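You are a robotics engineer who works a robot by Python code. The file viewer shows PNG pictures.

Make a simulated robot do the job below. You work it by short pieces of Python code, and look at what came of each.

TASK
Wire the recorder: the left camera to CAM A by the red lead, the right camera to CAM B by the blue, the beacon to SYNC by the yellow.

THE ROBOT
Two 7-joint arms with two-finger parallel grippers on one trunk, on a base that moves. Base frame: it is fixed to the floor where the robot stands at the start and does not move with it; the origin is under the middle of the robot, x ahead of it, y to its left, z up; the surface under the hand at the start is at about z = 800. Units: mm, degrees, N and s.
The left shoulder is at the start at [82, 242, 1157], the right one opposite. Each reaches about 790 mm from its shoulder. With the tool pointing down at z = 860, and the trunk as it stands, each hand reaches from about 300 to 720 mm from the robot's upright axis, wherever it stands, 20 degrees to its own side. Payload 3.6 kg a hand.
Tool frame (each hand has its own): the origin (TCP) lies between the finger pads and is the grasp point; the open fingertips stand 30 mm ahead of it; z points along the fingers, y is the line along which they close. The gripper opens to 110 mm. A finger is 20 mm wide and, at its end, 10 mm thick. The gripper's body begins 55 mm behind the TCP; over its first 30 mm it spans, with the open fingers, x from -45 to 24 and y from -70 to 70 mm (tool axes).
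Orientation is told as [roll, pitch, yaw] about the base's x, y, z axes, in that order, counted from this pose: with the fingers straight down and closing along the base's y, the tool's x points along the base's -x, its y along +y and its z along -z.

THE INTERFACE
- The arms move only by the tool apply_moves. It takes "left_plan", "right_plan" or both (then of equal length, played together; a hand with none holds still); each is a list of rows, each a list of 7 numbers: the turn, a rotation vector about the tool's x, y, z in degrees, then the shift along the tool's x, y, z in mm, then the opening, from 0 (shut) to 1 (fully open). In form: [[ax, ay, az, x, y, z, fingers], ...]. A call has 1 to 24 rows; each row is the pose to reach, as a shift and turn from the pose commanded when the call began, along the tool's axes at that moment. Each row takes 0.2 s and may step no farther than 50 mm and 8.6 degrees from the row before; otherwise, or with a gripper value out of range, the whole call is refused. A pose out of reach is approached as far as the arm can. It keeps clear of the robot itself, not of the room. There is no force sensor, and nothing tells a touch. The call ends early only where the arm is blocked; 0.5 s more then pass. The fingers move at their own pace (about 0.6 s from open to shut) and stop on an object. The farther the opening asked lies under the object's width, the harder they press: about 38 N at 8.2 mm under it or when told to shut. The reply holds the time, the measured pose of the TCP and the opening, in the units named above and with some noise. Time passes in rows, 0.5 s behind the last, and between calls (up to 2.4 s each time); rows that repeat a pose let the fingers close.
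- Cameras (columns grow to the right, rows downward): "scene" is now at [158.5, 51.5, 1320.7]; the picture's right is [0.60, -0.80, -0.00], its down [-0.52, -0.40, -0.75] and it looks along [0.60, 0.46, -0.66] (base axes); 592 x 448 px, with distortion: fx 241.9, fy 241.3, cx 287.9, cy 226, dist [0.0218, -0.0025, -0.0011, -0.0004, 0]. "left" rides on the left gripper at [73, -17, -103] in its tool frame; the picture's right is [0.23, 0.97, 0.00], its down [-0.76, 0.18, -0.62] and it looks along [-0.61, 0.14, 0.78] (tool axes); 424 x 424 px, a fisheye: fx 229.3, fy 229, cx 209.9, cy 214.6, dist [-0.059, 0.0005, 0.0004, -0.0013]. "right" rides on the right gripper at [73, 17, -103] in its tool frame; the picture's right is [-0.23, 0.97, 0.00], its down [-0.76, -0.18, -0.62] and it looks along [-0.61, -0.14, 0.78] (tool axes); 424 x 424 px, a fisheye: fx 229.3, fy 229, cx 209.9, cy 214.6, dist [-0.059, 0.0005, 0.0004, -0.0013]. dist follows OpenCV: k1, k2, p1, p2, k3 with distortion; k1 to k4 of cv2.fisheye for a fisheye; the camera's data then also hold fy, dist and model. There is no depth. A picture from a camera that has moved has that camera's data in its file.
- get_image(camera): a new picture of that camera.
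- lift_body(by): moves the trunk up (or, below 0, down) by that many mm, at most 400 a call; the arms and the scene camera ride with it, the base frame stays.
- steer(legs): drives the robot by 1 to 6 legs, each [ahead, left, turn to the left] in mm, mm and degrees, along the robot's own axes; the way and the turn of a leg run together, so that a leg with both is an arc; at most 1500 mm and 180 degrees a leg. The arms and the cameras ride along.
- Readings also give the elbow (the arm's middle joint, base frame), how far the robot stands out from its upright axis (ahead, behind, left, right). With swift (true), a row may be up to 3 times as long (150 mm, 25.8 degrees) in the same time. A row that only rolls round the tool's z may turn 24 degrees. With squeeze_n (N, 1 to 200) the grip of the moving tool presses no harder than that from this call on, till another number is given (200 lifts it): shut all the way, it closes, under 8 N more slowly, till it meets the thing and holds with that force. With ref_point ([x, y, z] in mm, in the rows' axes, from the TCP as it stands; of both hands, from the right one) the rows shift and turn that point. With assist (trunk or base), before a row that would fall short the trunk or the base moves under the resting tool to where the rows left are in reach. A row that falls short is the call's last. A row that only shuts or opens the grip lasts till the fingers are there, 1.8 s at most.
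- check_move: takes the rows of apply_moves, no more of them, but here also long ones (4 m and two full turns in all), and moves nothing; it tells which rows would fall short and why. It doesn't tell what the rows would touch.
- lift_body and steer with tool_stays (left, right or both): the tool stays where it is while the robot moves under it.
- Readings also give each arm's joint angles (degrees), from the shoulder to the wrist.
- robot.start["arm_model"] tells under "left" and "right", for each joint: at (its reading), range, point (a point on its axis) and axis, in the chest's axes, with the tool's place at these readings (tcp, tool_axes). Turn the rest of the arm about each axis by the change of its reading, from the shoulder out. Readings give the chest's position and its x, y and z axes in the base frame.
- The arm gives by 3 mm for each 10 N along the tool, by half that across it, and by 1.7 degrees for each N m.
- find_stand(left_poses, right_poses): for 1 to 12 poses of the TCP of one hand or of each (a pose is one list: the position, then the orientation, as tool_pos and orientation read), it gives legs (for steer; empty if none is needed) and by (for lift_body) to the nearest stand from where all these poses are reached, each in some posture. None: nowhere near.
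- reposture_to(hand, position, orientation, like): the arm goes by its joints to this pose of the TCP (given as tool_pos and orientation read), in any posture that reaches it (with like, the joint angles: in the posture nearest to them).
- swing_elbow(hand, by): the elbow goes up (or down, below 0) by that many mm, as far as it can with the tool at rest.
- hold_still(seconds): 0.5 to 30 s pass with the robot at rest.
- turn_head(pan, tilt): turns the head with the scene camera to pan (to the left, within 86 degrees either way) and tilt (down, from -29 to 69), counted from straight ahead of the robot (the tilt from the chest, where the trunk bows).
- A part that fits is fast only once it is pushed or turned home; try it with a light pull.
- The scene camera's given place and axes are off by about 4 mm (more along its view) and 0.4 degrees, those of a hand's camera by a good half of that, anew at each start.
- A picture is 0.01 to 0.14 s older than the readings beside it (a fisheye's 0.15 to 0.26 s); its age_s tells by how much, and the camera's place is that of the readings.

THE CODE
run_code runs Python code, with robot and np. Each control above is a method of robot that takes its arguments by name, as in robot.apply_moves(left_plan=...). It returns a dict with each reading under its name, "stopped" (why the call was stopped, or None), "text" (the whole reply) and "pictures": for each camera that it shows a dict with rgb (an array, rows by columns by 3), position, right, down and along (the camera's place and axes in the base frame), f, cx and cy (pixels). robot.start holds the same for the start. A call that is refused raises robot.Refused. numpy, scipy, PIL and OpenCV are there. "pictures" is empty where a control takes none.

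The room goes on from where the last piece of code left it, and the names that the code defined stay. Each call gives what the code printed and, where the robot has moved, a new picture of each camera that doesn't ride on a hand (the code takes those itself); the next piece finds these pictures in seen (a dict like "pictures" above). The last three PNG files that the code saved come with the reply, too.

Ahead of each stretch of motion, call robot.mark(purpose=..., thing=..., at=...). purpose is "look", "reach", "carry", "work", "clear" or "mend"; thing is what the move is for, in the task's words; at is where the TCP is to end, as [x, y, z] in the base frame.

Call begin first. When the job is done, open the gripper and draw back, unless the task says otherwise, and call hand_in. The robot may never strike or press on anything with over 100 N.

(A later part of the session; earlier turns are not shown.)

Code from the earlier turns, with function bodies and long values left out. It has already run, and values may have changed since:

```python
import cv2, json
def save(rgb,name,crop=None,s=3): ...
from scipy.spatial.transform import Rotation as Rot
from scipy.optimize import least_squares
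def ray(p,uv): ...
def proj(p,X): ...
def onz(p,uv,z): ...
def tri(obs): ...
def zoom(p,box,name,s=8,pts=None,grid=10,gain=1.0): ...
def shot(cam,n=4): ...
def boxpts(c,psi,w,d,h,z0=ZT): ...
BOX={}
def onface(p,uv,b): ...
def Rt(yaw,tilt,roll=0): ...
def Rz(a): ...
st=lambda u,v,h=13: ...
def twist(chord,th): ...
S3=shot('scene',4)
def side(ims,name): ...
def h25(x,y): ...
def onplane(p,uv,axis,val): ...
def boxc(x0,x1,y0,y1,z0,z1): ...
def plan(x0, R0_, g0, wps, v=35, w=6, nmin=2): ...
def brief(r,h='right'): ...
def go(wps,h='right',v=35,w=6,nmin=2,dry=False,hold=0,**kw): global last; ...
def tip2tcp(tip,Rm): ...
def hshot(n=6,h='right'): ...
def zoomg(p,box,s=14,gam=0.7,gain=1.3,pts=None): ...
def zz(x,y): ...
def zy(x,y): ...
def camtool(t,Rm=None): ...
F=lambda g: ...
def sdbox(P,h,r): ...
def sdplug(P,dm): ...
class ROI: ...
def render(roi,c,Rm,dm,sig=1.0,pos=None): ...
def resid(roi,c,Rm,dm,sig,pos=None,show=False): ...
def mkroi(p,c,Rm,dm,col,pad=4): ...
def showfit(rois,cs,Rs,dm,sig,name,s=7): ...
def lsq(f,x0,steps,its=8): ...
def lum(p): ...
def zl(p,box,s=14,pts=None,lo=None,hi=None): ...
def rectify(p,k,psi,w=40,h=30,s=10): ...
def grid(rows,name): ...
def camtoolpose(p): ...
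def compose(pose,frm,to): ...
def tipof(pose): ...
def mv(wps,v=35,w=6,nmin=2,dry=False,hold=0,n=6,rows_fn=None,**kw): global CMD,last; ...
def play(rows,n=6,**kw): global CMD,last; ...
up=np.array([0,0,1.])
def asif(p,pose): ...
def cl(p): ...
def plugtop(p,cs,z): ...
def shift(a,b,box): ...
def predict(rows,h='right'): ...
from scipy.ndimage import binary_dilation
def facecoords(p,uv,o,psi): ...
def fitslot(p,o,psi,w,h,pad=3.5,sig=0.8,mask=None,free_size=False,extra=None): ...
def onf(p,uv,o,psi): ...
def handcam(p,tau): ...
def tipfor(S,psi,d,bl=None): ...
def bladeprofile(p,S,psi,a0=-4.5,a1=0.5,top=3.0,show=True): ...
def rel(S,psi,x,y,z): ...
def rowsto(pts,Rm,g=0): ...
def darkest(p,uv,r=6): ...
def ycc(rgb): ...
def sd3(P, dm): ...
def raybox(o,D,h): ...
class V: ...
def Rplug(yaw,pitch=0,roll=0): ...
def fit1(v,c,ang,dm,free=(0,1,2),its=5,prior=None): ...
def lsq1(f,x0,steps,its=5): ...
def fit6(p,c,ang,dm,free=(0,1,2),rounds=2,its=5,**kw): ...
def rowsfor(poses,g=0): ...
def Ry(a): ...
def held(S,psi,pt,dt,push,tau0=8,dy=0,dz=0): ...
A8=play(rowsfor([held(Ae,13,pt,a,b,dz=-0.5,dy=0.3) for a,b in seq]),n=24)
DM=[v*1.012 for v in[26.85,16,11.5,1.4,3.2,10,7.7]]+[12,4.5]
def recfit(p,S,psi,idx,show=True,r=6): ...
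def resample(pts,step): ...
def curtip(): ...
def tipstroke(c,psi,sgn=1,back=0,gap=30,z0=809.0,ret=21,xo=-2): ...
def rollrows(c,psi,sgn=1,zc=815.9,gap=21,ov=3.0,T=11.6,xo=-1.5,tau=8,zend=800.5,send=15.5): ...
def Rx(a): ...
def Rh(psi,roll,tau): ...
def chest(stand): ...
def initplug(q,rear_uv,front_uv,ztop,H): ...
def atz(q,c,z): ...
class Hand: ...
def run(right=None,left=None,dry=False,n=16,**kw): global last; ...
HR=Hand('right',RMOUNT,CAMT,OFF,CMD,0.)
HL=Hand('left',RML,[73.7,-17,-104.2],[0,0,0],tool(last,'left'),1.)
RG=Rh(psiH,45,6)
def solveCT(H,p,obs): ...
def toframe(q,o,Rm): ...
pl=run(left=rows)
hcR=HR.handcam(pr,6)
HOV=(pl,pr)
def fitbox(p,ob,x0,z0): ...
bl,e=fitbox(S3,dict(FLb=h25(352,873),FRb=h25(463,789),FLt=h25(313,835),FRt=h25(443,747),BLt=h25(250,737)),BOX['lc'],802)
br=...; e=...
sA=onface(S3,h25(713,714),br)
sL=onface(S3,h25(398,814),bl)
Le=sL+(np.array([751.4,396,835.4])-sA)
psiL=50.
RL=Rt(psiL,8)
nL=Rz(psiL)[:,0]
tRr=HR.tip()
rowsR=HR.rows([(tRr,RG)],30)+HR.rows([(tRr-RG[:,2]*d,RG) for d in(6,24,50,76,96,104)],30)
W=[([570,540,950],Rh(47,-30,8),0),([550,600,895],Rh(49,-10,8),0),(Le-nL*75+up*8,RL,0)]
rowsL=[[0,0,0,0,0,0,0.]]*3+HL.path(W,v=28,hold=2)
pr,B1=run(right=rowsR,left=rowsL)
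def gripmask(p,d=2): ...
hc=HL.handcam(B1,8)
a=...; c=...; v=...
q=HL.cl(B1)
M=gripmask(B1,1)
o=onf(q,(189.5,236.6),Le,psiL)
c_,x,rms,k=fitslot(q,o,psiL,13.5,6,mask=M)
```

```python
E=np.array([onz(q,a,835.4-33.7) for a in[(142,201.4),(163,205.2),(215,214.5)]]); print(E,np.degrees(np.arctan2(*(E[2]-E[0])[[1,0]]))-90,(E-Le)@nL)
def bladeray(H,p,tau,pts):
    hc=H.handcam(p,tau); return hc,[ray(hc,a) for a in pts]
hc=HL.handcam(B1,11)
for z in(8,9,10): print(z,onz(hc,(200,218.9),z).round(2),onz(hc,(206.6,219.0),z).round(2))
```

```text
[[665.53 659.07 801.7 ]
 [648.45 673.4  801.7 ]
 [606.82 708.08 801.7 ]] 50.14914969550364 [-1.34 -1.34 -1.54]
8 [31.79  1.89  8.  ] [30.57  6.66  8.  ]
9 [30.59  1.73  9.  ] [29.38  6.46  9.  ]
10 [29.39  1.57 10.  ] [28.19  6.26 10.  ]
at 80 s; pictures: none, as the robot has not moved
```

```python
psiL=50.15; nL=Rz(psiL)[:,0]; lL=Rz(psiL)[:,1]; RL=Rt(psiL,11); BLL=np.array([30.6,0.35,6.75])
Le=q['position']+(c_-q['position'])*(1-0.9/((c_-q['position'])@nL)); print(Le)
B2=run(left=HL.path([(tipfor(Le,psiL,6,BLL)+up*1.8,RL,0)],v=11,hold=2),n=24)
q2=HL.cl(B2); C=np.array([Le+lL*a_+up*b for a_ in(-6.75,0,6.75) for b in(-3,3)])
side([zoomg(B2,(185,205,217,237),22,gam=1,gain=1.5,pts=proj(q2,C)),zl(B2,(185,205,217,237),22)],'b.png'); save(B2['rgb'],'a.png',s=2)
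```

```text
[624.72 693.88 835.4 ]
t 81.1 stop None []
left tip [601.54 665.56 830.45] gap 15.7 | cam-cmd [ 3.3   2.35 -1.  ] rot [-0.16 -0.05  0.07] read-cmd [0.73 0.83 0.3 ]
   q [85.5, 14.0, -114.3, 86.3, -132.3, 75.4, -103.5] elb [366.9, 783.3, 1180.7]
at 81 s; pictures: scene, b.png, a.png
```

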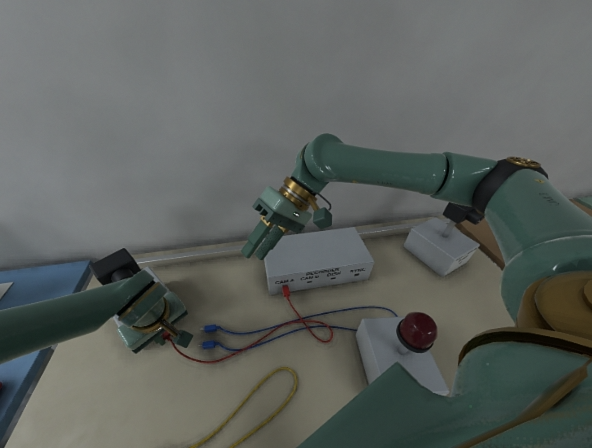

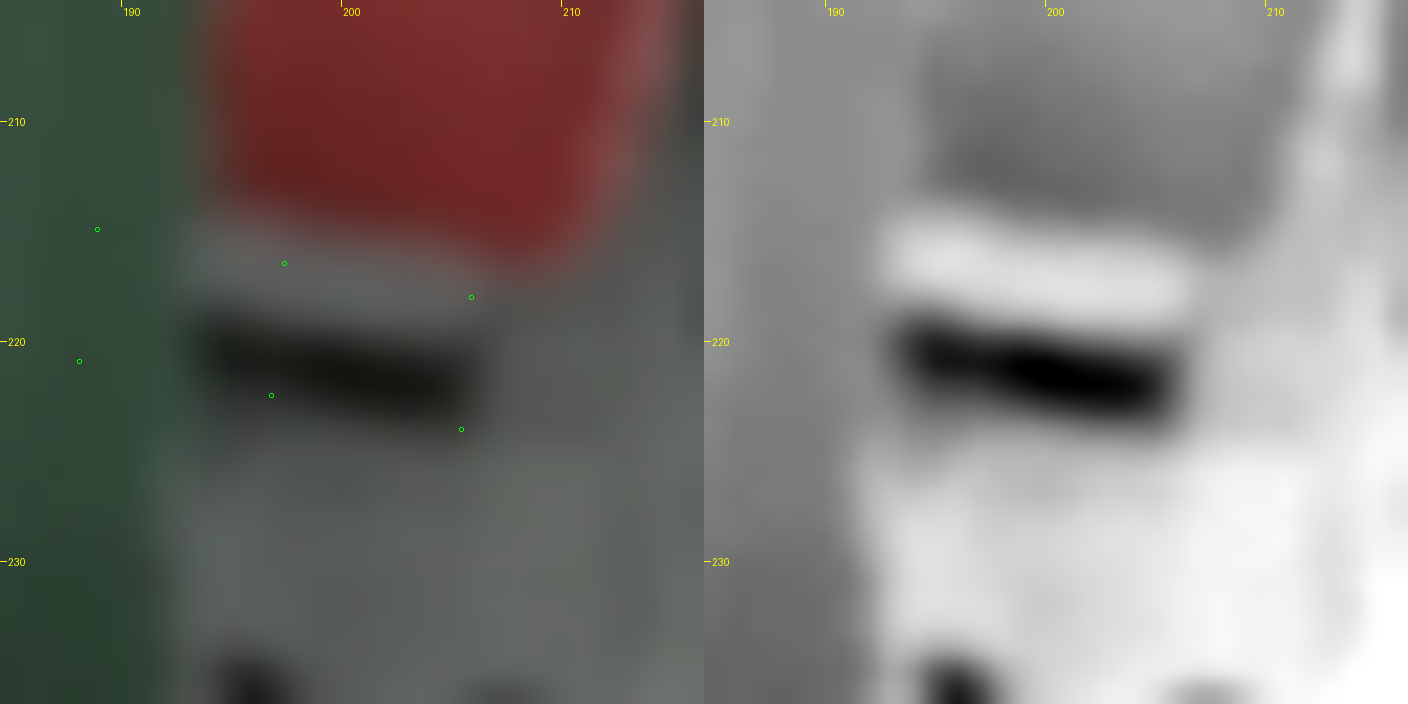

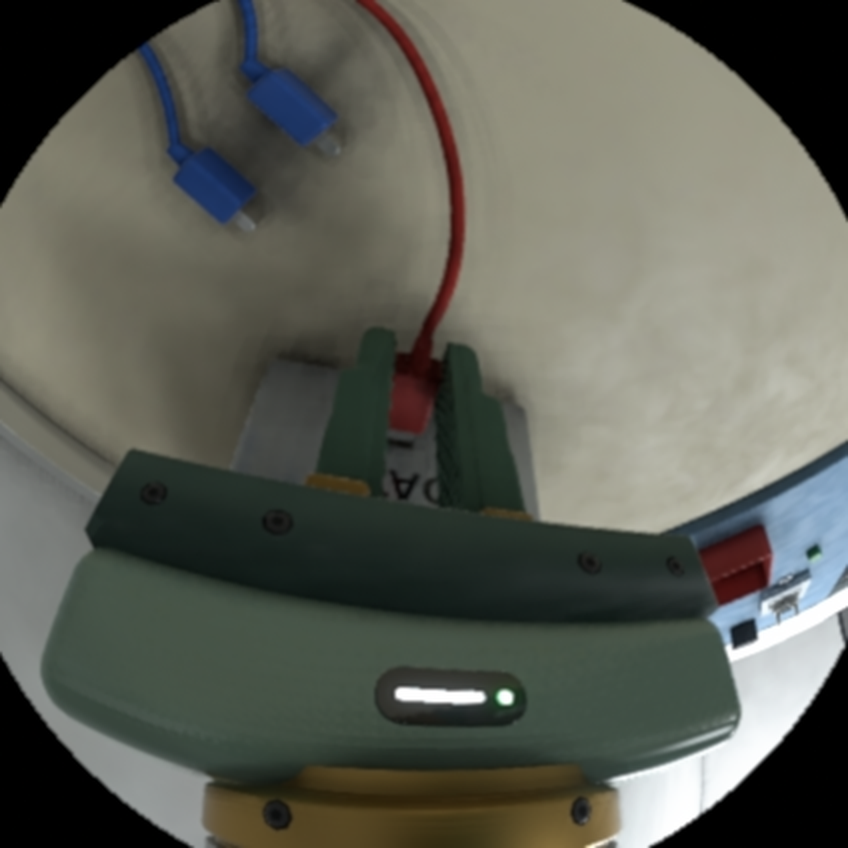

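```python
robot.mark(purpose="work",thing="red plug into the left camera",at=[606,672,858])
def feed(H,S,psi,bl,Rm,seq,dy=0,dz=0):
    return H.rows([(tipfor(S,psi,d,bl)+up*(z+dz)+Rz(psi)[:,1]*dy,Rm) for d,z in seq],0)
FEED=[(4.3,2.4),(2.8,2.3),(1.4,1.2),(0,0),(-1.2,-0.7),(-2.6,-0.3),(-4,0),(-5.4,0),(-6.5,0),(-6.5,0),(-6.5,0)]
B3=run(left=feed(HL,Le,psiL,BLL,RL,FEED,dz=-0.3),n=24)
def facetrack(H,pa,pb,S,psi,box,tab=None):
    """how the hand moved against the face between two pictures, from features in box (px shift) vs the commanded move"""
    qa,qb=H.cl(pa),H.cl(pb); cu=np.array([(box[0]+box[2])/2,(box[1]+box[3])/2]); X=onf(qa,cu,S,psi); pred=proj(qb,X)-cu
    x0,y0,x1,y1=box; A=lum(pa)[y0:y1,x0:x1].astype(np.float32); Bm=lum(pb).astype(np.float32)
    best=None; m=8; sub=Bm[y0+int(pred[1])-m:y1+int(pred[1])+m,x0+int(pred[0])-m:x1+int(pred[0])+m]
    r=cv2.matchTemplate(sub,A,cv2.TM_CCOEFF_NORMED); j,i=np.unravel_index(r.argmax(),r.shape)
    M=np.array([[1,0,x0+int(pred[0])-m+i],[0,1,y0+int(pred[1])-m+j]],np.float32); cc,M=cv2.findTransformECC(A,Bm,M,cv2.MOTION_TRANSLATION,(3,100,1e-6),None,1)
    got=M[:,2]-[x0,y0]; print('shift px',got,'if free',pred,'cc',round(cc,3)); return got
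side([zoomg(B3,(185,205,217,237),22,gam=1,gain=1.5),zl(B3,(185,205,217,237),22)],'b.png'); save(B3['rgb'],'a.png',s=2)
```

```text
t 83.4 stop None []
left tip [609.55 675.16 828.35] gap 15.7 | cam-cmd [ 1.52 -2.11  0.21] rot [-0.15  0.18  0.22] read-cmd [-2.68 -2.96  0.4 ]
   q [85.2, 13.6, -114.0, 83.7, -130.9, 74.8, -105.7] elb [366.8, 780.7, 1180.9]
at 83 s; pictures: scene, b.png, a.png
```

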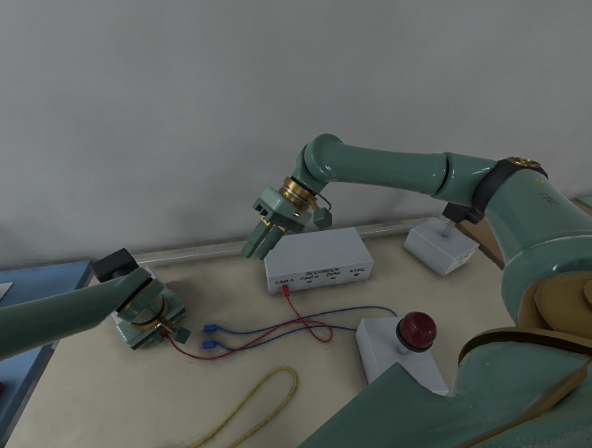

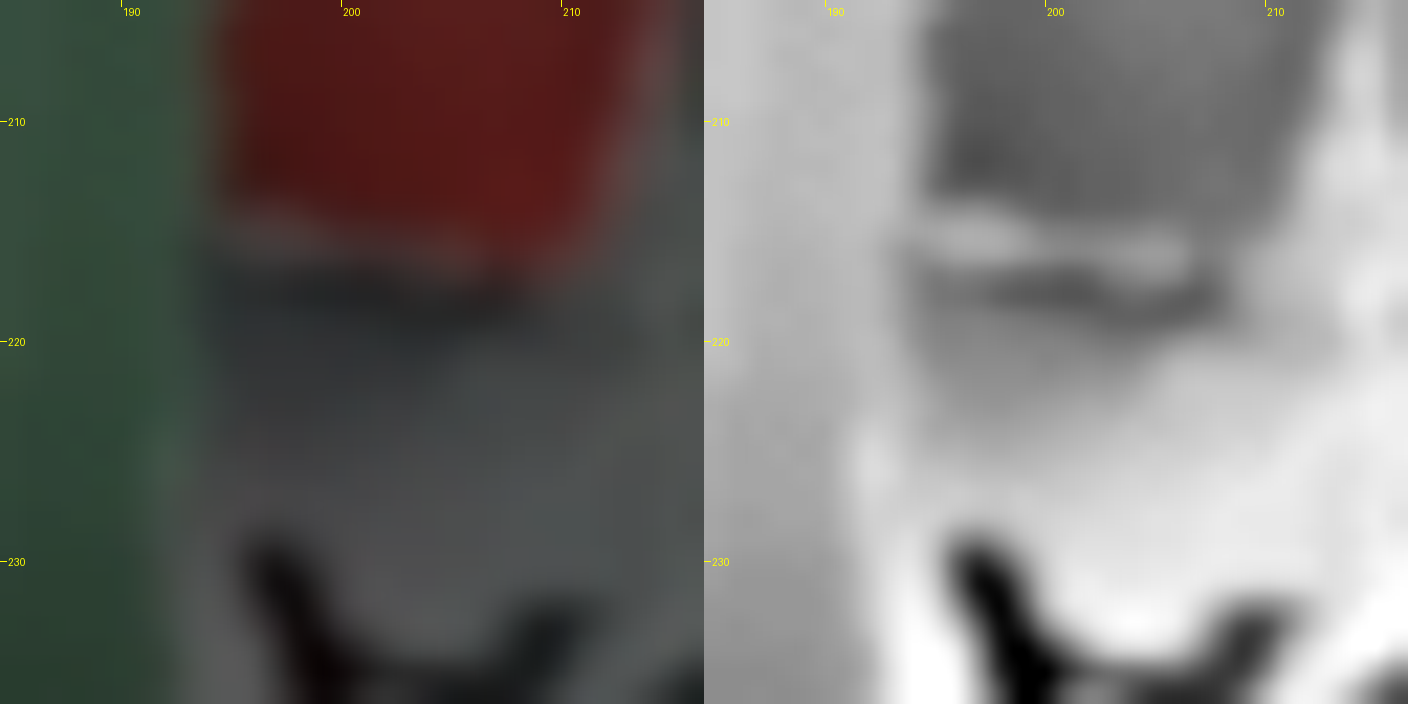

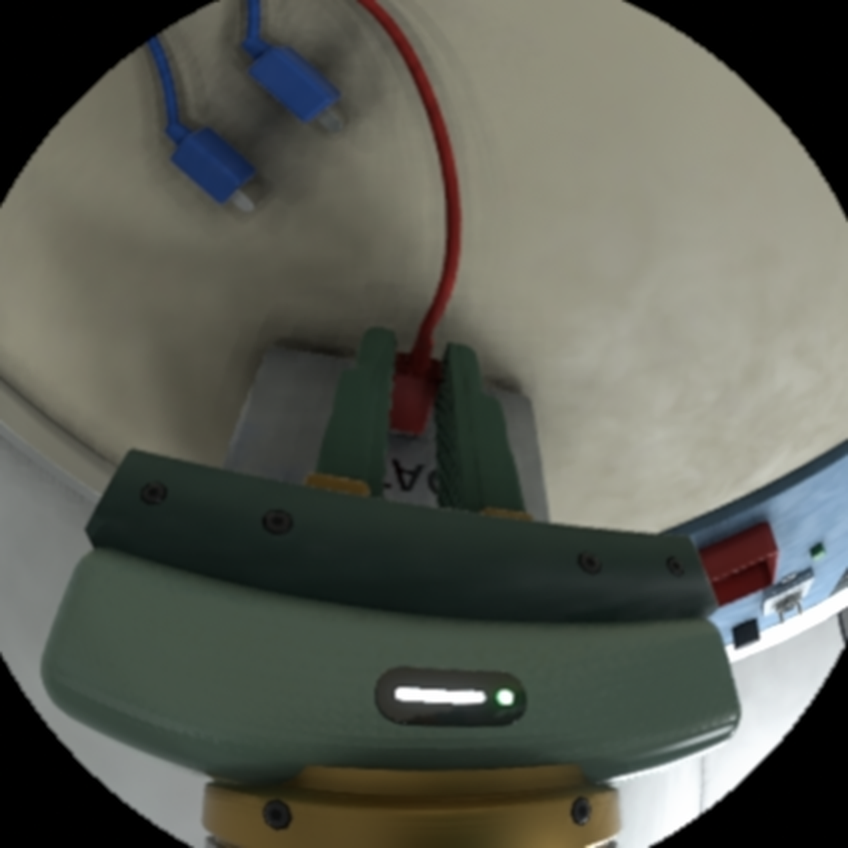

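```python
def track(pa,pb,box,guess,m=7):
    x0,y0,x1,y1=box; A=lum(pa)[y0:y1,x0:x1].astype(np.float32); Bm=lum(pb).astype(np.float32); gx,gy=int(round(guess[0])),int(round(guess[1]))
    sub=Bm[max(0,y0+gy-m):y1+gy+m,x0+gx-m:x1+gx+m]; r=cv2.matchTemplate(sub,A,cv2.TM_CCOEFF_NORMED); j,i=np.unravel_index(r.argmax(),r.shape)
    M=np.array([[1,0,x0+gx-m+i],[0,1,max(0,y0+gy-m)+j]],np.float32); cc,M=cv2.findTransformECC(A,Bm,M,cv2.MOTION_TRANSLATION,(3,100,1e-6),None,1)
    return M[:,2]-[x0,y0],cc
def handshift(H,pa,pb,feats,psi):
    """feats: (box, 3D point). Solves the hand's offset from its commanded place (n,l,z) in pb"""
    qa,qb=H.cl(pa),H.cl(pb); obs=[]
    for box,X in feats:
        cu=np.array([(box[0]+box[2]-1)/2,(box[1]+box[3]-1)/2]); X=X(qa,cu); g,cc=track(pa,pb,box,proj(qb,X)-cu); obs.append((X,cu+g)); print('  got',g,'if free',proj(qb,X)-cu,round(cc,3))
    def f(d): return np.concatenate([proj(qb,X-Rz(psi)@d)-uv for X,uv in obs])
    r=least_squares(f,np.zeros(3)); print('hand offset n,l,z',r.x,'res',r.fun); return r.x
fa=lambda q,u: onf(q,u,Le,psiL); tb_=lambda q,u: onz(q,u,808)
d=handshift(HL,B2,B3,[((194,232,215,247),fa),((86,72,128,115),tb_),((124,34,170,78),tb_),((132,174,150,190),fa),((250,196,270,214),fa)],psiL)
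def chromaedge(p,u0,u1,v0,v1):
    Cr=ycc(p['rgb'])[...,1]; out=[]
    for u in range(u0,u1):
        col=Cr[v0:v1,u]; h=(col[:2].mean()+col[-2:].mean())/2; k=np.where(col<h)[0][0]; out.append(v0+k-1+(col[k-1]-h)/(col[k-1]-col[k]))
    return np.polyfit(np.arange(u0,u1),out,1)
k=chromaedge(B3,198,206,209,223); q3=HL.cl(B3); top=proj(q3,Le-Rz(psiL)@d+up*3+lL*3.3); print('lc: slot top beyond body edge px',top,top[1]-np.polyval(k,top[0]))
k=chromaedge(A8,207,215,196,209); print('A',203.55-np.polyval(k,211))
```

```text
got [ 1.69 -4.53] if free [ 3.4  -7.48] 0.95
  got [ -1.1  -10.11] if free [ -0.7  -15.44] 0.984
  got [  2.51 -11.12] if free [  2.18 -17.37] 0.895
  got [-1.96 -6.1 ] if free [-0.77 -9.34] 0.971
  got [ 3.02 -5.75] if free [ 5.15 -7.73] 0.971
hand offset n,l,z [-4.29  0.17  0.84] res [ 0.2  -0.42  0.4  -0.   -1.33 -0.28  1.16 -0.   -0.01  0.65]
lc: slot top beyond body edge px [202.67 217.86] 2.2320573857852537
A 1.2624608304501237
at 83 s; pictures: none, as the robot has not moved
```

```python
import inspect
print(FEED)
print(HL.tip(), HL.g, HR.tip(), HR.g)
```

```text
[(4.3, 2.4), (2.8, 2.3), (1.4, 1.2), (0, 0), (-1.2, -0.7), (-2.6, -0.3), (-4, 0), (-5.4, 0), (-6.5, 0), (-6.5, 0), (-6.5, 0)]
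[609.55 675.16 828.35] 0.0 [ 669.14  454.11 1055.31] 0.2727272727272727
at 83 s; pictures: none, as the robot has not moved
```

```python
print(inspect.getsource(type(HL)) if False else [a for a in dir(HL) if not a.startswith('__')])
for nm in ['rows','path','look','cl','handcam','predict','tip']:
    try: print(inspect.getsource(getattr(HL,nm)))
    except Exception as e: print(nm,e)
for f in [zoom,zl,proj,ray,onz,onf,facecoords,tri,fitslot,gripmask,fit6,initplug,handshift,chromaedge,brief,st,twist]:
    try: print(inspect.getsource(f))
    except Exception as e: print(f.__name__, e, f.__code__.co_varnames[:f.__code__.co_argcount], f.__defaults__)
q=shot('left',8); save(q['rgb'],'a.png',s=2)
side([zoomg(B3,(160,180,260,270),8),zoomg(q,(160,180,260,270),8)],'b.png')
```

```text
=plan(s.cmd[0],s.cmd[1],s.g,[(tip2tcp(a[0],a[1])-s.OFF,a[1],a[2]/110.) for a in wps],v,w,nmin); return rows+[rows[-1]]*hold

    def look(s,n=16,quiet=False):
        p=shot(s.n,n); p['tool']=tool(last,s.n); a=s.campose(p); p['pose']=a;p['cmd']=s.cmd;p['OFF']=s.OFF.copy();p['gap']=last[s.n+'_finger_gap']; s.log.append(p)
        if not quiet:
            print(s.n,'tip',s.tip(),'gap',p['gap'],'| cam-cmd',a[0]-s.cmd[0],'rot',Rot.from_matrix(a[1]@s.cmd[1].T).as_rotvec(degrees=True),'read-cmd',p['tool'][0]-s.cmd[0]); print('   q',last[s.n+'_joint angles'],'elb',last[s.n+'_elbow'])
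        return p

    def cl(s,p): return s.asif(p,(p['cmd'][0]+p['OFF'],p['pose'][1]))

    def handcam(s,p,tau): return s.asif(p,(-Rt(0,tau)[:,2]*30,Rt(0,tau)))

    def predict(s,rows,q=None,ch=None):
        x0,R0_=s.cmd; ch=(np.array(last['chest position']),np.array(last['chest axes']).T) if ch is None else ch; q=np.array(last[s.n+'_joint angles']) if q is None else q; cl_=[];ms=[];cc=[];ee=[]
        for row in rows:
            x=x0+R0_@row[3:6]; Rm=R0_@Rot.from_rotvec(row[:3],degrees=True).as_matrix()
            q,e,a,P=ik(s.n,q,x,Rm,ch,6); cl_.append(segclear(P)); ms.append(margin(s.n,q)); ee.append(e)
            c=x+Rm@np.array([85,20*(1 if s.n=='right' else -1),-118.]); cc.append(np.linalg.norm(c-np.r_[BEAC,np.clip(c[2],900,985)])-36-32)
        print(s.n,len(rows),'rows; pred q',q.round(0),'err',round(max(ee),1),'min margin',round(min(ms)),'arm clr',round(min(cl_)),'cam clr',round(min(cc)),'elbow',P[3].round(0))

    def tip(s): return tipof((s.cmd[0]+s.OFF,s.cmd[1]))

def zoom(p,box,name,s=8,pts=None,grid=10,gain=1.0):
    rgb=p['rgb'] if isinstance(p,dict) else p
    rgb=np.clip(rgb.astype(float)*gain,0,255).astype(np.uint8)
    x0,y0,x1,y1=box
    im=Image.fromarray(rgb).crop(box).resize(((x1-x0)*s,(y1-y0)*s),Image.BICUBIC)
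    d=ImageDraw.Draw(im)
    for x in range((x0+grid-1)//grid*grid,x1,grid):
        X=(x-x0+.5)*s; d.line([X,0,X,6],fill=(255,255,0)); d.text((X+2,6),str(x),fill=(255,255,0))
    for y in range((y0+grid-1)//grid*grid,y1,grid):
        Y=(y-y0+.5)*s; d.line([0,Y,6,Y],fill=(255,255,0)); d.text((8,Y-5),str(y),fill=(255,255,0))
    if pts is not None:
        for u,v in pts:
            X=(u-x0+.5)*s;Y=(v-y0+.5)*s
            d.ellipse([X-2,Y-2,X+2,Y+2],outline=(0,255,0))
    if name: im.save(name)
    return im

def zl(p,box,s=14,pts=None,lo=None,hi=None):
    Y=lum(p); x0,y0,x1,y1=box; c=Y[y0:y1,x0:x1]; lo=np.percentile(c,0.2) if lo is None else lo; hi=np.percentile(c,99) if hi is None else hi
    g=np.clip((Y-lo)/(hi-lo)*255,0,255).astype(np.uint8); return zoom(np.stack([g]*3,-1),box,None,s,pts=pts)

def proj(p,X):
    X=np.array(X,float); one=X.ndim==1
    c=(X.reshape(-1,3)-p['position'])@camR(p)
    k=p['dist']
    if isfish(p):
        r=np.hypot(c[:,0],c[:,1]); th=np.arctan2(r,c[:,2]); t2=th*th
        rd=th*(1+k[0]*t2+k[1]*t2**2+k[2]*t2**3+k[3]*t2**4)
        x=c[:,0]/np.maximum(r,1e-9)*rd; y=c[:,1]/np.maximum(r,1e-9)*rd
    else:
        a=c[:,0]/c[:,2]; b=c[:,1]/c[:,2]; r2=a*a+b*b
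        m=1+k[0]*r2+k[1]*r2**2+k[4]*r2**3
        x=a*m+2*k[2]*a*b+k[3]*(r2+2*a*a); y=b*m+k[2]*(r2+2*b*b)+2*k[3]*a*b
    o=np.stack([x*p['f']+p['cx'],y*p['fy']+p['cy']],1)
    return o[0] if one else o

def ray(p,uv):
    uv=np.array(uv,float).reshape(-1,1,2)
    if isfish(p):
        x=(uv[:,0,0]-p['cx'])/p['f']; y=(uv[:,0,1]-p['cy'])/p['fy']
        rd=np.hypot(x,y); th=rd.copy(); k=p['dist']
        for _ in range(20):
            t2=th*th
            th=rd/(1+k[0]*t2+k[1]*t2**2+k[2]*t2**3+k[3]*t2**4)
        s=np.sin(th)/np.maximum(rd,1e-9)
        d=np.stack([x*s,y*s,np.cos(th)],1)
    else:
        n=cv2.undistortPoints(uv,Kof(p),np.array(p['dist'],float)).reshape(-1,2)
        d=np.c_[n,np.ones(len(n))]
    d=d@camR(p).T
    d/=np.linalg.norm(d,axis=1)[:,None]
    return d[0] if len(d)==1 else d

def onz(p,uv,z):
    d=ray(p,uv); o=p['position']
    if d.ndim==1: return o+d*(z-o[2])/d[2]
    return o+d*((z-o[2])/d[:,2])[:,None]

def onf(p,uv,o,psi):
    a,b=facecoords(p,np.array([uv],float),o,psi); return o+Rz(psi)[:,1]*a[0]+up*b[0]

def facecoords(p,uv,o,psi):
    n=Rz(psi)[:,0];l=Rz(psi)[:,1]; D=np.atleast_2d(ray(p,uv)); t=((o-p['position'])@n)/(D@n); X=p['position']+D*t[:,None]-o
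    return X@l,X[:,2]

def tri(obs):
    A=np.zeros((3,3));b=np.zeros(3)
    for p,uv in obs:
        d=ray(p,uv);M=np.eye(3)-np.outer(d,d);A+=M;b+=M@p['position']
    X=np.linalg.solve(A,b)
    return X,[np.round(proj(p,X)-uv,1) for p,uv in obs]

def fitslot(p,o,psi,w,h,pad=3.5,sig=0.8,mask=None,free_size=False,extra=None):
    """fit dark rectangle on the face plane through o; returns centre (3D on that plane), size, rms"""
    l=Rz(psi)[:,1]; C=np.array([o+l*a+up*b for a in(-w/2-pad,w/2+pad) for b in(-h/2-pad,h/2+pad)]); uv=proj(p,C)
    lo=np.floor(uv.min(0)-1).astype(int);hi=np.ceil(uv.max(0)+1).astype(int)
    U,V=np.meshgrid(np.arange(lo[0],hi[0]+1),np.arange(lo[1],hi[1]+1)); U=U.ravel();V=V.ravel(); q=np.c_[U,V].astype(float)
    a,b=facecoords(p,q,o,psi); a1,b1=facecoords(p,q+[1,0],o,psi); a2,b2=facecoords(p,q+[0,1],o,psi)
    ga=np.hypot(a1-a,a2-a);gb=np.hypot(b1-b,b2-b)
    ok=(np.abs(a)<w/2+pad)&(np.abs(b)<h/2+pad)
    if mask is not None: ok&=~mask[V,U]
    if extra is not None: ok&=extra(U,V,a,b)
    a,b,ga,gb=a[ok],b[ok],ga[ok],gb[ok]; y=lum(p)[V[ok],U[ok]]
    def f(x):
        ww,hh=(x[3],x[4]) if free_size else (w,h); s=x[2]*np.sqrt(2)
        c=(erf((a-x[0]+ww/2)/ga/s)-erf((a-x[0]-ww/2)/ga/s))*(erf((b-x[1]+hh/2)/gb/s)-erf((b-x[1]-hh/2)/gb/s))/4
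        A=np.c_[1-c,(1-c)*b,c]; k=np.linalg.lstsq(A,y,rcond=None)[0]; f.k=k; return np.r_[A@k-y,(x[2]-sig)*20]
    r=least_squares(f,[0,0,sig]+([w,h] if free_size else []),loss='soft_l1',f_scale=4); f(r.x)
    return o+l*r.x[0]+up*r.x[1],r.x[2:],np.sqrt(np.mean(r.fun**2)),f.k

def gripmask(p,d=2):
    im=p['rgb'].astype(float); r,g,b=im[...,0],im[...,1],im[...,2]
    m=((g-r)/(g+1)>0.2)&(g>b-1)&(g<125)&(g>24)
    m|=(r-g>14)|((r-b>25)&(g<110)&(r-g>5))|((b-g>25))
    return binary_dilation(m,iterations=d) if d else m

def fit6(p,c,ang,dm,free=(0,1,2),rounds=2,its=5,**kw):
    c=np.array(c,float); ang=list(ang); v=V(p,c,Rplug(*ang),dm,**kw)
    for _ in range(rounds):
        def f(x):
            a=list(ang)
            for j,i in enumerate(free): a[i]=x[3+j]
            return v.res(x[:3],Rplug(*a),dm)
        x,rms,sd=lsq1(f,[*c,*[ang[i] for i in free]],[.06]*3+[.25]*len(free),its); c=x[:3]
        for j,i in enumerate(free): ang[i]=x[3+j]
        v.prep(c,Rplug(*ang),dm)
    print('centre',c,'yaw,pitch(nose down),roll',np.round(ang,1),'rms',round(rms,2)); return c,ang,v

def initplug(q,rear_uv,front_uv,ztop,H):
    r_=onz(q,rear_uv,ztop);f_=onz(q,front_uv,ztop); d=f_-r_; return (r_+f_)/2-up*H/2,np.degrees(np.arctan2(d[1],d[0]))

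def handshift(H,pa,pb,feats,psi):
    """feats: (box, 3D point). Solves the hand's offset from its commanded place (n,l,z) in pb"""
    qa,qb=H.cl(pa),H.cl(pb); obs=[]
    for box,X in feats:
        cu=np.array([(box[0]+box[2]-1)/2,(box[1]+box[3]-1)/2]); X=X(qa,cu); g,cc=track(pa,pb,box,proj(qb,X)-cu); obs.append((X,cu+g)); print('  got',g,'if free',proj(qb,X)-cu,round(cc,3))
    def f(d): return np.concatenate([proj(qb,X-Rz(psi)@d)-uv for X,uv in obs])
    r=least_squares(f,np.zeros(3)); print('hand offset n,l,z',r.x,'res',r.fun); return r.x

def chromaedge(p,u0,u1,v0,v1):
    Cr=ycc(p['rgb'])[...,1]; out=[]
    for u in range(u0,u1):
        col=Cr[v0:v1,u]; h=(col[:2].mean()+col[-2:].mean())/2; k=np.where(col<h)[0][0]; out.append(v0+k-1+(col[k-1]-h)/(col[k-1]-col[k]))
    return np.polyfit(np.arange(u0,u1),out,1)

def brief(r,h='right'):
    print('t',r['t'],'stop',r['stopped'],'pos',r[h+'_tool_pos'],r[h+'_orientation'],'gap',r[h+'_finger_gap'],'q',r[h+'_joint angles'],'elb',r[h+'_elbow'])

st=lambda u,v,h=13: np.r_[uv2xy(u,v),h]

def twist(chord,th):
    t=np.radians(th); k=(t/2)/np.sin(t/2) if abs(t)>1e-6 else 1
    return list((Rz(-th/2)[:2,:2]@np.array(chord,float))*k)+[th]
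at 83 s; pictures: a.png, b.png
```

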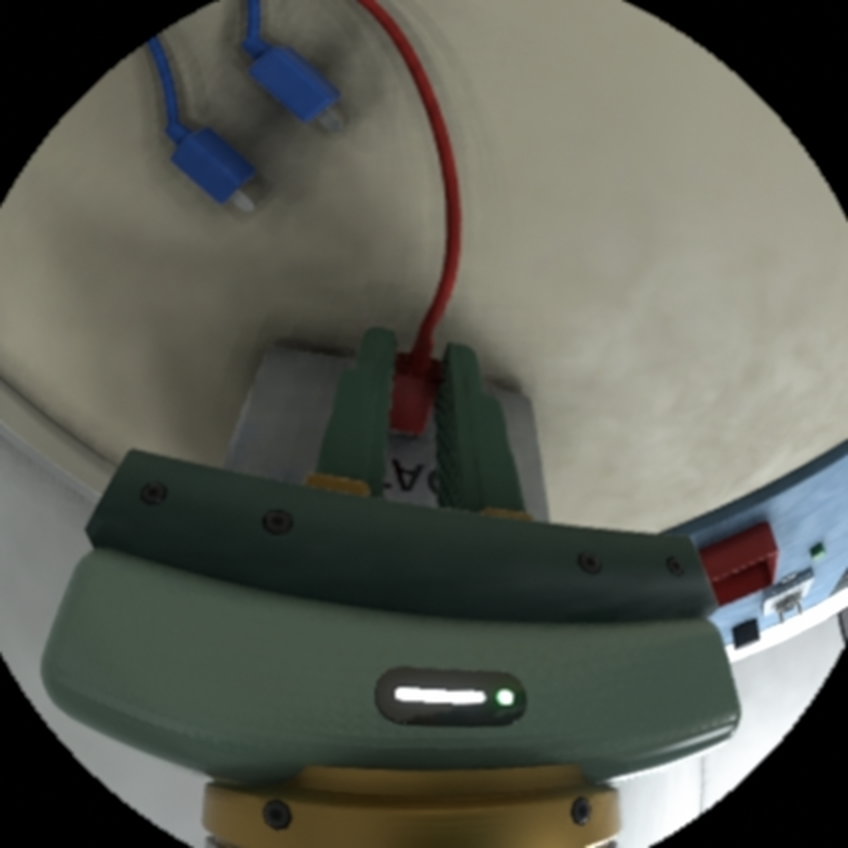

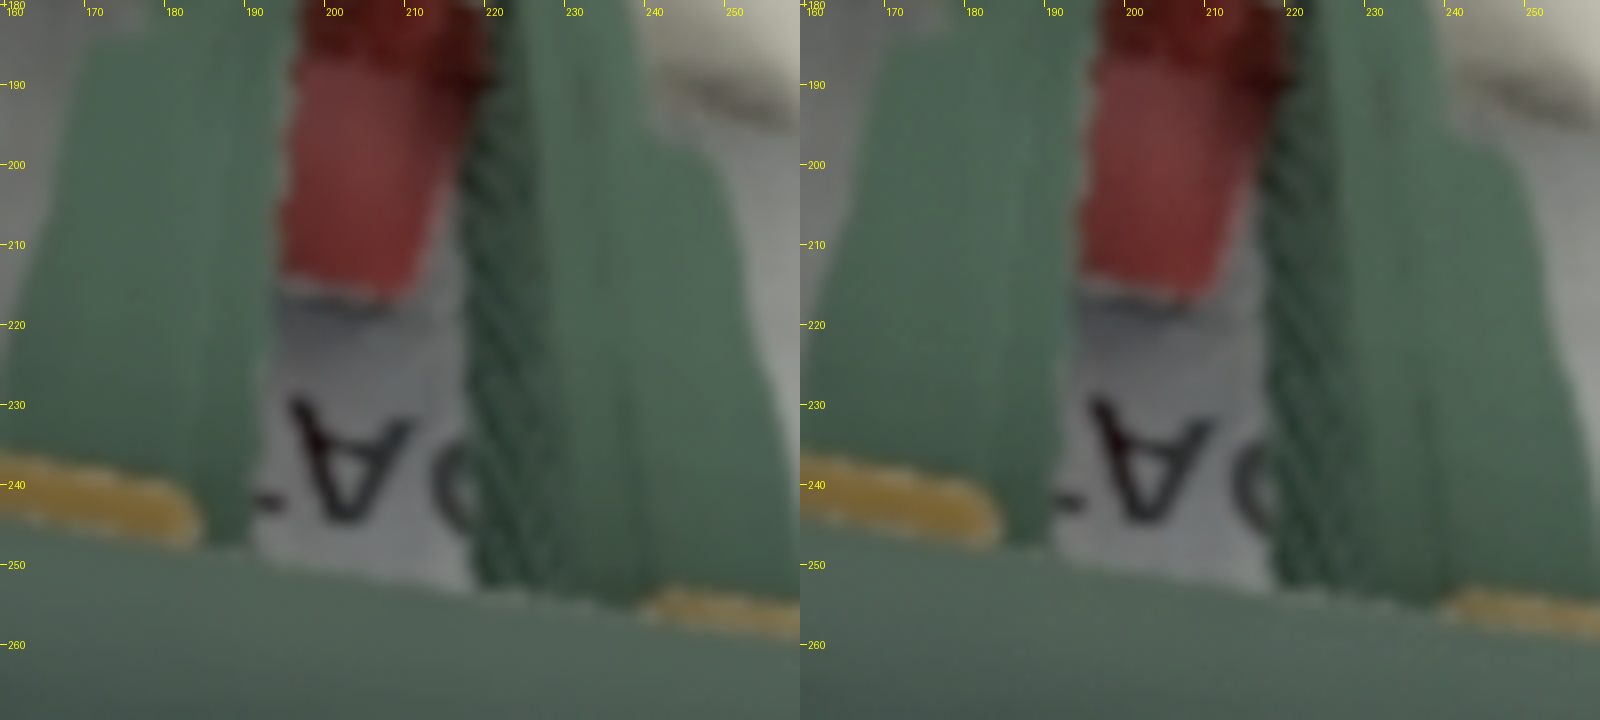

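```python
print(BLL,psiL,Le)
robot.mark(purpose='work',thing='red plug in the left camera',at=list(tip2tcp(tipfor(Le,psiL,-8,BLL),RL)))
B4=run(left=feed(HL,Le,psiL,BLL,RL,[(-7.4,0.3),(-8,0.4),(-8,0.4),(-8,0.4)],dz=0))
print(track(B3,B4,(194,226,215,243),(0,0)))
side([zoomg(B3,(170,190,240,255),10),zoomg(B4,(170,190,240,255),10)],'b.png')
print(chromaedge(B3,196,208,208,220),chromaedge(B4,196,208,208,220))
```

```text
[30.6   0.35  6.75] 50.15 [624.72 693.88 835.4 ]
t 84.3 stop None []
left tip [610.51 676.31 829.05] gap 15.7 | cam-cmd [ 0.49 -0.74 -1.05] rot [-0.47  0.32  0.12] read-cmd [-3.34 -3.61 -0.1 ]
   q [85.2, 13.7, -113.9, 83.5, -130.4, 74.7, -106.2] elb [369.2, 779.6, 1186.0]
(array([ 0.14, -0.54]), 0.9843929532731045)
[  0.19 177.04] [  0.19 176.48]
at 84 s; pictures: scene, b.png
```

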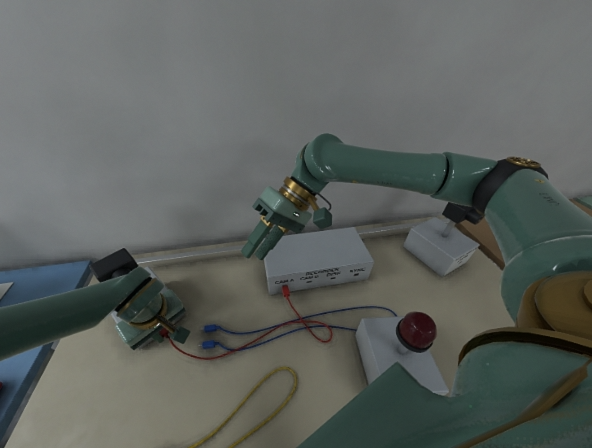

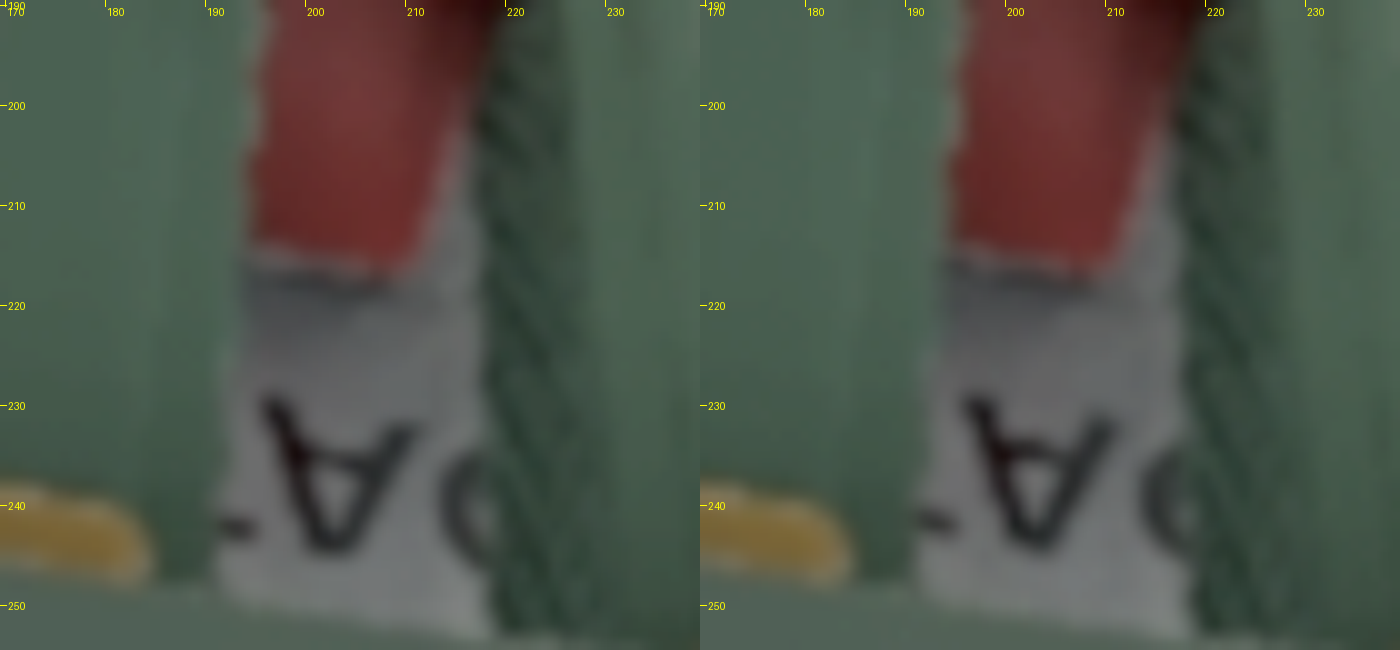

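```python
robot.mark(purpose='work',thing='red plug in the left camera (light pull)',at=list(tip2tcp(tipfor(Le,psiL,-0.3,BLL),RL)))
B5=run(left=feed(HL,Le,psiL,BLL,RL,[(-5,0.4),(-2.3,0.4),(-0.3,0.4),(-0.3,0.4),(-0.3,0.4)],dz=0))
print(track(B4,B5,(194,226,215,243),(0,0)))
side([zoomg(B4,(170,190,240,255),10),zoomg(B5,(170,190,240,255),10)],'b.png')
print(chromaedge(B4,196,208,208,220),chromaedge(B5,196,208,208,220))
```

```text
t 85.4 stop None []
left tip [605.58 670.4  829.05] gap 15.7 | cam-cmd [ 4.    2.82 -0.39] rot [ 0.12 -0.31  0.17] read-cmd [ 1.29  2.1  -0.6 ]
   q [85.3, 13.8, -114.3, 84.6, -131.8, 74.7, -104.7] elb [369.2, 779.6, 1186.0]
(array([-0.19,  0.28]), 0.9675770396788695)
[  0.19 176.48] [  0.19 177.07]
at 85 s; pictures: scene, b.png
```

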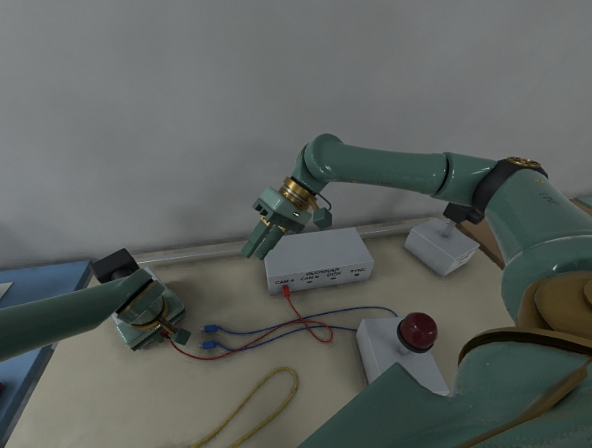

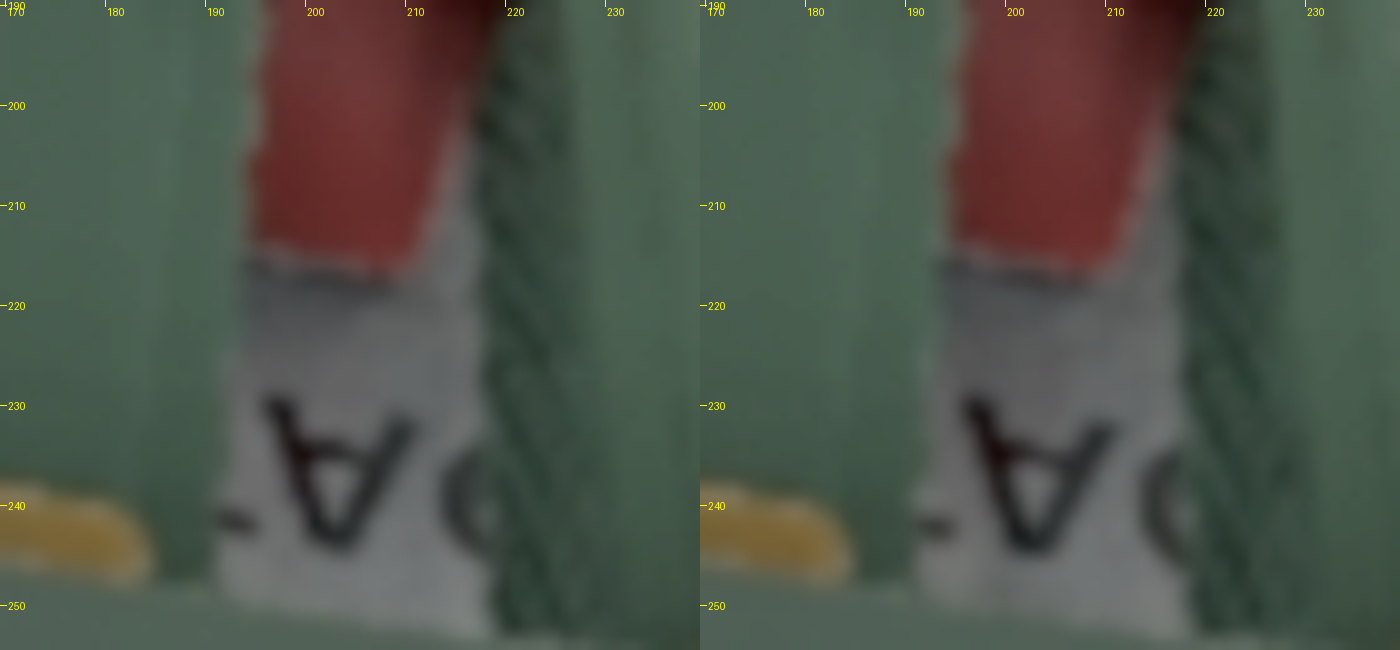

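```python
side([zoomg(B5,(60,0,200,120),8)],'b.png')
s=shot('scene',8); zoom(s,(150,260,430,380),'a.png',5)
```

```text
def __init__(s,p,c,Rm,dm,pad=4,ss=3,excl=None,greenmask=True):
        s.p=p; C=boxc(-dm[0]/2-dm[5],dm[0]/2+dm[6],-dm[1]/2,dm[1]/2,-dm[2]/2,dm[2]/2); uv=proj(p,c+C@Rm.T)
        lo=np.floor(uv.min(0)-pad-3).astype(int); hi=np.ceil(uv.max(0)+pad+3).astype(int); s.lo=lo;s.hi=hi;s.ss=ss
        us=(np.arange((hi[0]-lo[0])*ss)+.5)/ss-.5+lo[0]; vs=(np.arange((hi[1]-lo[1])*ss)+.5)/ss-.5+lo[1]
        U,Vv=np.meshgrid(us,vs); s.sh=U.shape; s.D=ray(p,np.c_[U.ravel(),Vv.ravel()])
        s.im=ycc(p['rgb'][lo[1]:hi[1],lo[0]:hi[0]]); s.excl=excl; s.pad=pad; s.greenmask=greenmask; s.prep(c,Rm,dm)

at 85 s; pictures: b.png, a.png
```

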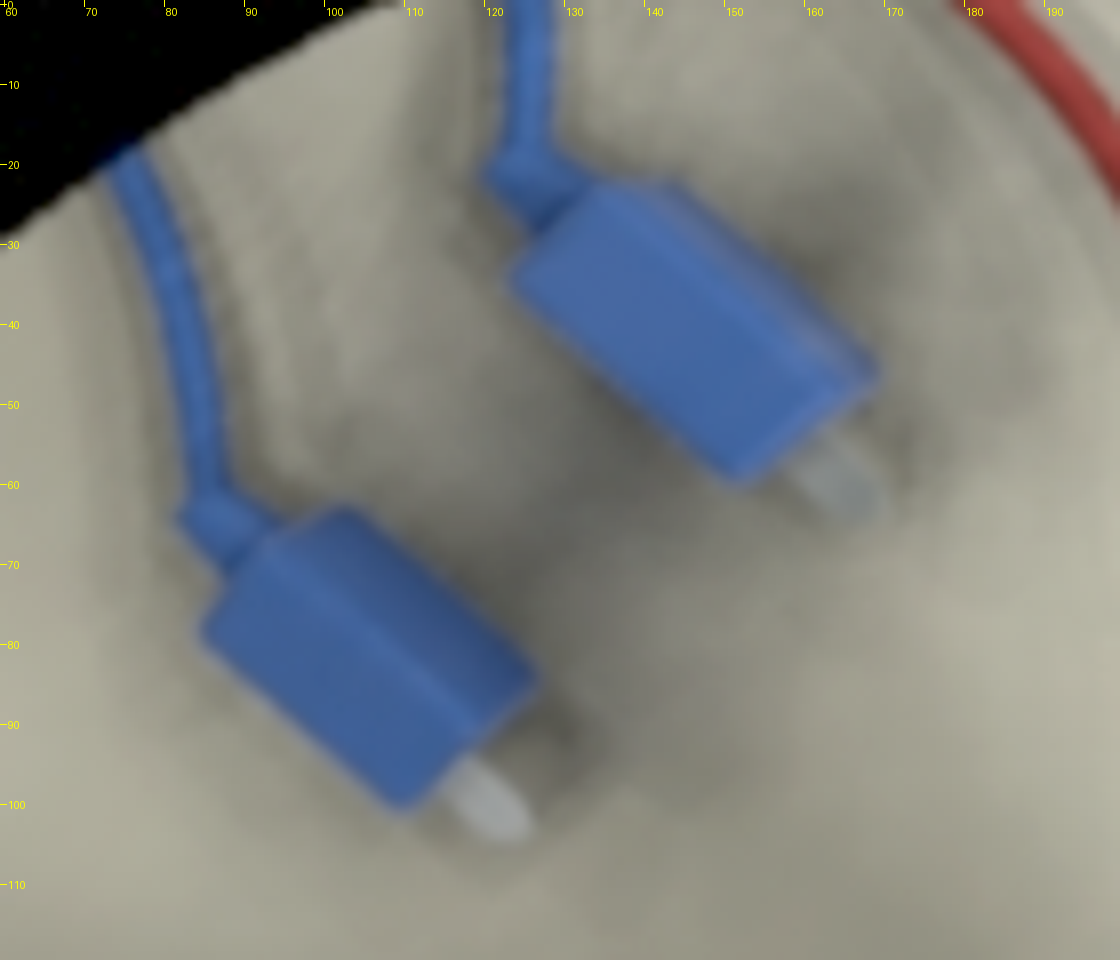

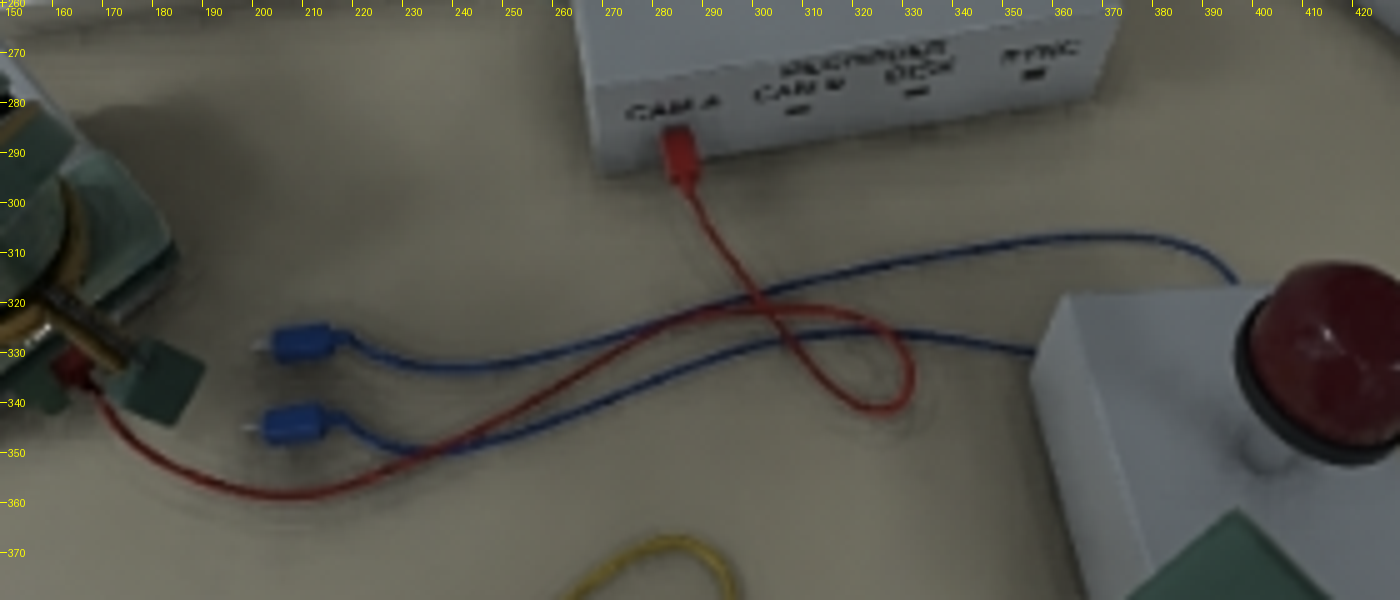

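```python
q=HL.asif(B5,(B5['cmd'][0]+B5['OFF']+Rz(psiL)[:,0]*1.8,B5['pose'][1])); print(q['position'])
res={}
for nm,(ru,fu) in {'far':((89,72),(115,96)),'near':((129,28),(157,55))}.items():
    for roll,H in((90,16.2),(0,11.6)):
        c,yaw=initplug(q,ru,fu,798.5+H,H); print(nm,roll,c,yaw)
        c,ang,v=fit6(q,c,[yaw,0,roll],DM,free=(0,1,2),rounds=3)
        print('   at table height',atz(q,c,798.5+H/2)); res[nm,roll]=(c,ang,v)
```

```text
[555.15 585.56 945.39]
far 90 [634.53 579.27 806.6 ] 99.60157497713517
centre [633.33 579.57 810.54] yaw,pitch(nose down),roll [100.6   0.2  86. ] rms 0.93
   at table height [635.61 579.4  806.6 ]
far 0 [637.32 579.04 804.3 ] 99.60157497713516
centre [640.34 579.05 799.16] yaw,pitch(nose down),roll [95.8  7.7 22.9] rms 1.28
   at table height [637.34 579.28 804.3 ]
near 90 [596.56 571.72 806.6 ] 98.81694378122977
centre [595.78 572.13 808.97] yaw,pitch(nose down),roll [100.4   1.5  88.6] rms 1.06
   at table height [596.49 571.9  806.6 ]
near 0 [598.02 571.24 804.3 ] 98.81694378122984
centre [599.6  570.72 796.97] yaw,pitch(nose down),roll [98.9  6.6 -4.8] rms 1.36
   at table height [597.41 571.45 804.3 ]
at 85 s; pictures: none, as the robot has not moved
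```

```python
def chain(H,segs):
    """segs: list of functions H->rows, each planned from the end of the one before; gives rows from the present command"""
    c0,g0=H.cmd,H.g; out=[]
    try:
        for f in segs:
            x0,R0_=H.cmd; rows=f(H)
            for r_ in rows:
                x=x0+R0_@np.array(r_[3:6]); Rm=R0_@Rot.from_rotvec(r_[:3],degrees=True).as_matrix()
                out.append([*map(float,Rot.from_matrix(c0[1].T@Rm).as_rotvec(degrees=True)),*map(float,c0[1].T@(x-c0[0])),float(r_[6])])
            H.cmd=(x,Rm); H.g=rows[-1][6]
    finally: H.cmd,H.g=c0,g0
    return out
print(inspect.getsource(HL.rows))
cF=np.array([635.6,579.4,806.6]); yF=100.5; tF=0
tipF=cF+Rz(yF)[:,0]*16.7; tipF[2]=803.5
t0=tipfor(Le,psiL,-2.1,BLL)+up*0.4
for tF in (0,4):
    RF=Rt(yF,tF)
    rows=chain(HL,[lambda H:H.rows([(t0,RL)],0),lambda H:H.rows([(t0,RL)],30),
      lambda H:H.path([(t0+up*25,RL,30),(t0+up*48+np.array([4,-18,0]),Rt(58,9),28),(tipF+up*58+np.array([-3,12,0]),Rt(92,tF+1),24),(tipF+up*40,RF,24)],35,7,2)])
    run(left=rows,dry=True)
```

```text
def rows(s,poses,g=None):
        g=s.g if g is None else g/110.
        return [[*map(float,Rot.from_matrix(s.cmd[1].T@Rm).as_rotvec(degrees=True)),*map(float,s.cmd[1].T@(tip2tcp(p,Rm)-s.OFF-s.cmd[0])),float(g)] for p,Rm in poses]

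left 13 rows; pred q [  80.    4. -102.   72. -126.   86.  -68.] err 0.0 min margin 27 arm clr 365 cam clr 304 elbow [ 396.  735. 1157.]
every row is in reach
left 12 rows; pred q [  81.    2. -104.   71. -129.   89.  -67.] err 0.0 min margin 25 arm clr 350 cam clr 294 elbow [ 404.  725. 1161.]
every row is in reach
at 85 s; pictures: scene
```

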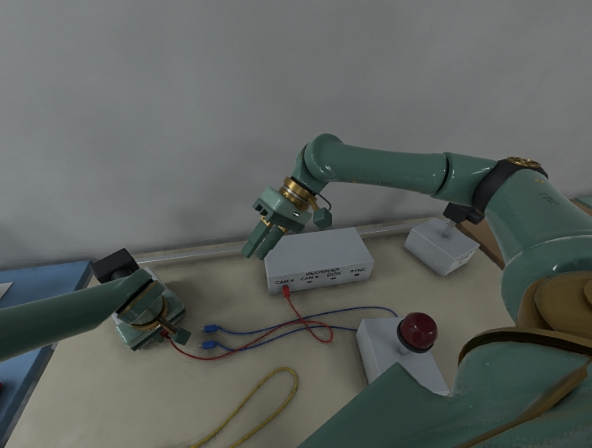

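```python
robot.mark(purpose='clear',thing='red plug in the left camera',at=list(tip2tcp(t0+up*42+np.array([-2,-8,0]),RL)))
rows=chain(HL,[lambda H:H.rows([(t0,RL)],0),lambda H:H.rows([(t0,RL)],30),
      lambda H:H.path([(t0+up*22,RL,30),(t0+up*42+np.array([-2,-8,0]),Rt(54,10),28)],25,7,1)])
B6=run(left=rows)
save(B6['rgb'],'a.png',s=2); side([zoomg(B6,(150,100,270,220),8)],'b.png')
```

```text
t 87.2 stop None []
left tip [604.73 663.78 871.05] gap 28.0 | cam-cmd [ 2.05  1.61 -1.16] rot [-0.04  0.1   0.23] read-cmd [ 0.33 -0.16 -0.19]
   q [90.1, 14.4, -112.5, 88.8, -128.6, 80.0, -102.5] elb [365.2, 786.7, 1206.5]
at 87 s; pictures: scene, a.png, b.png
```

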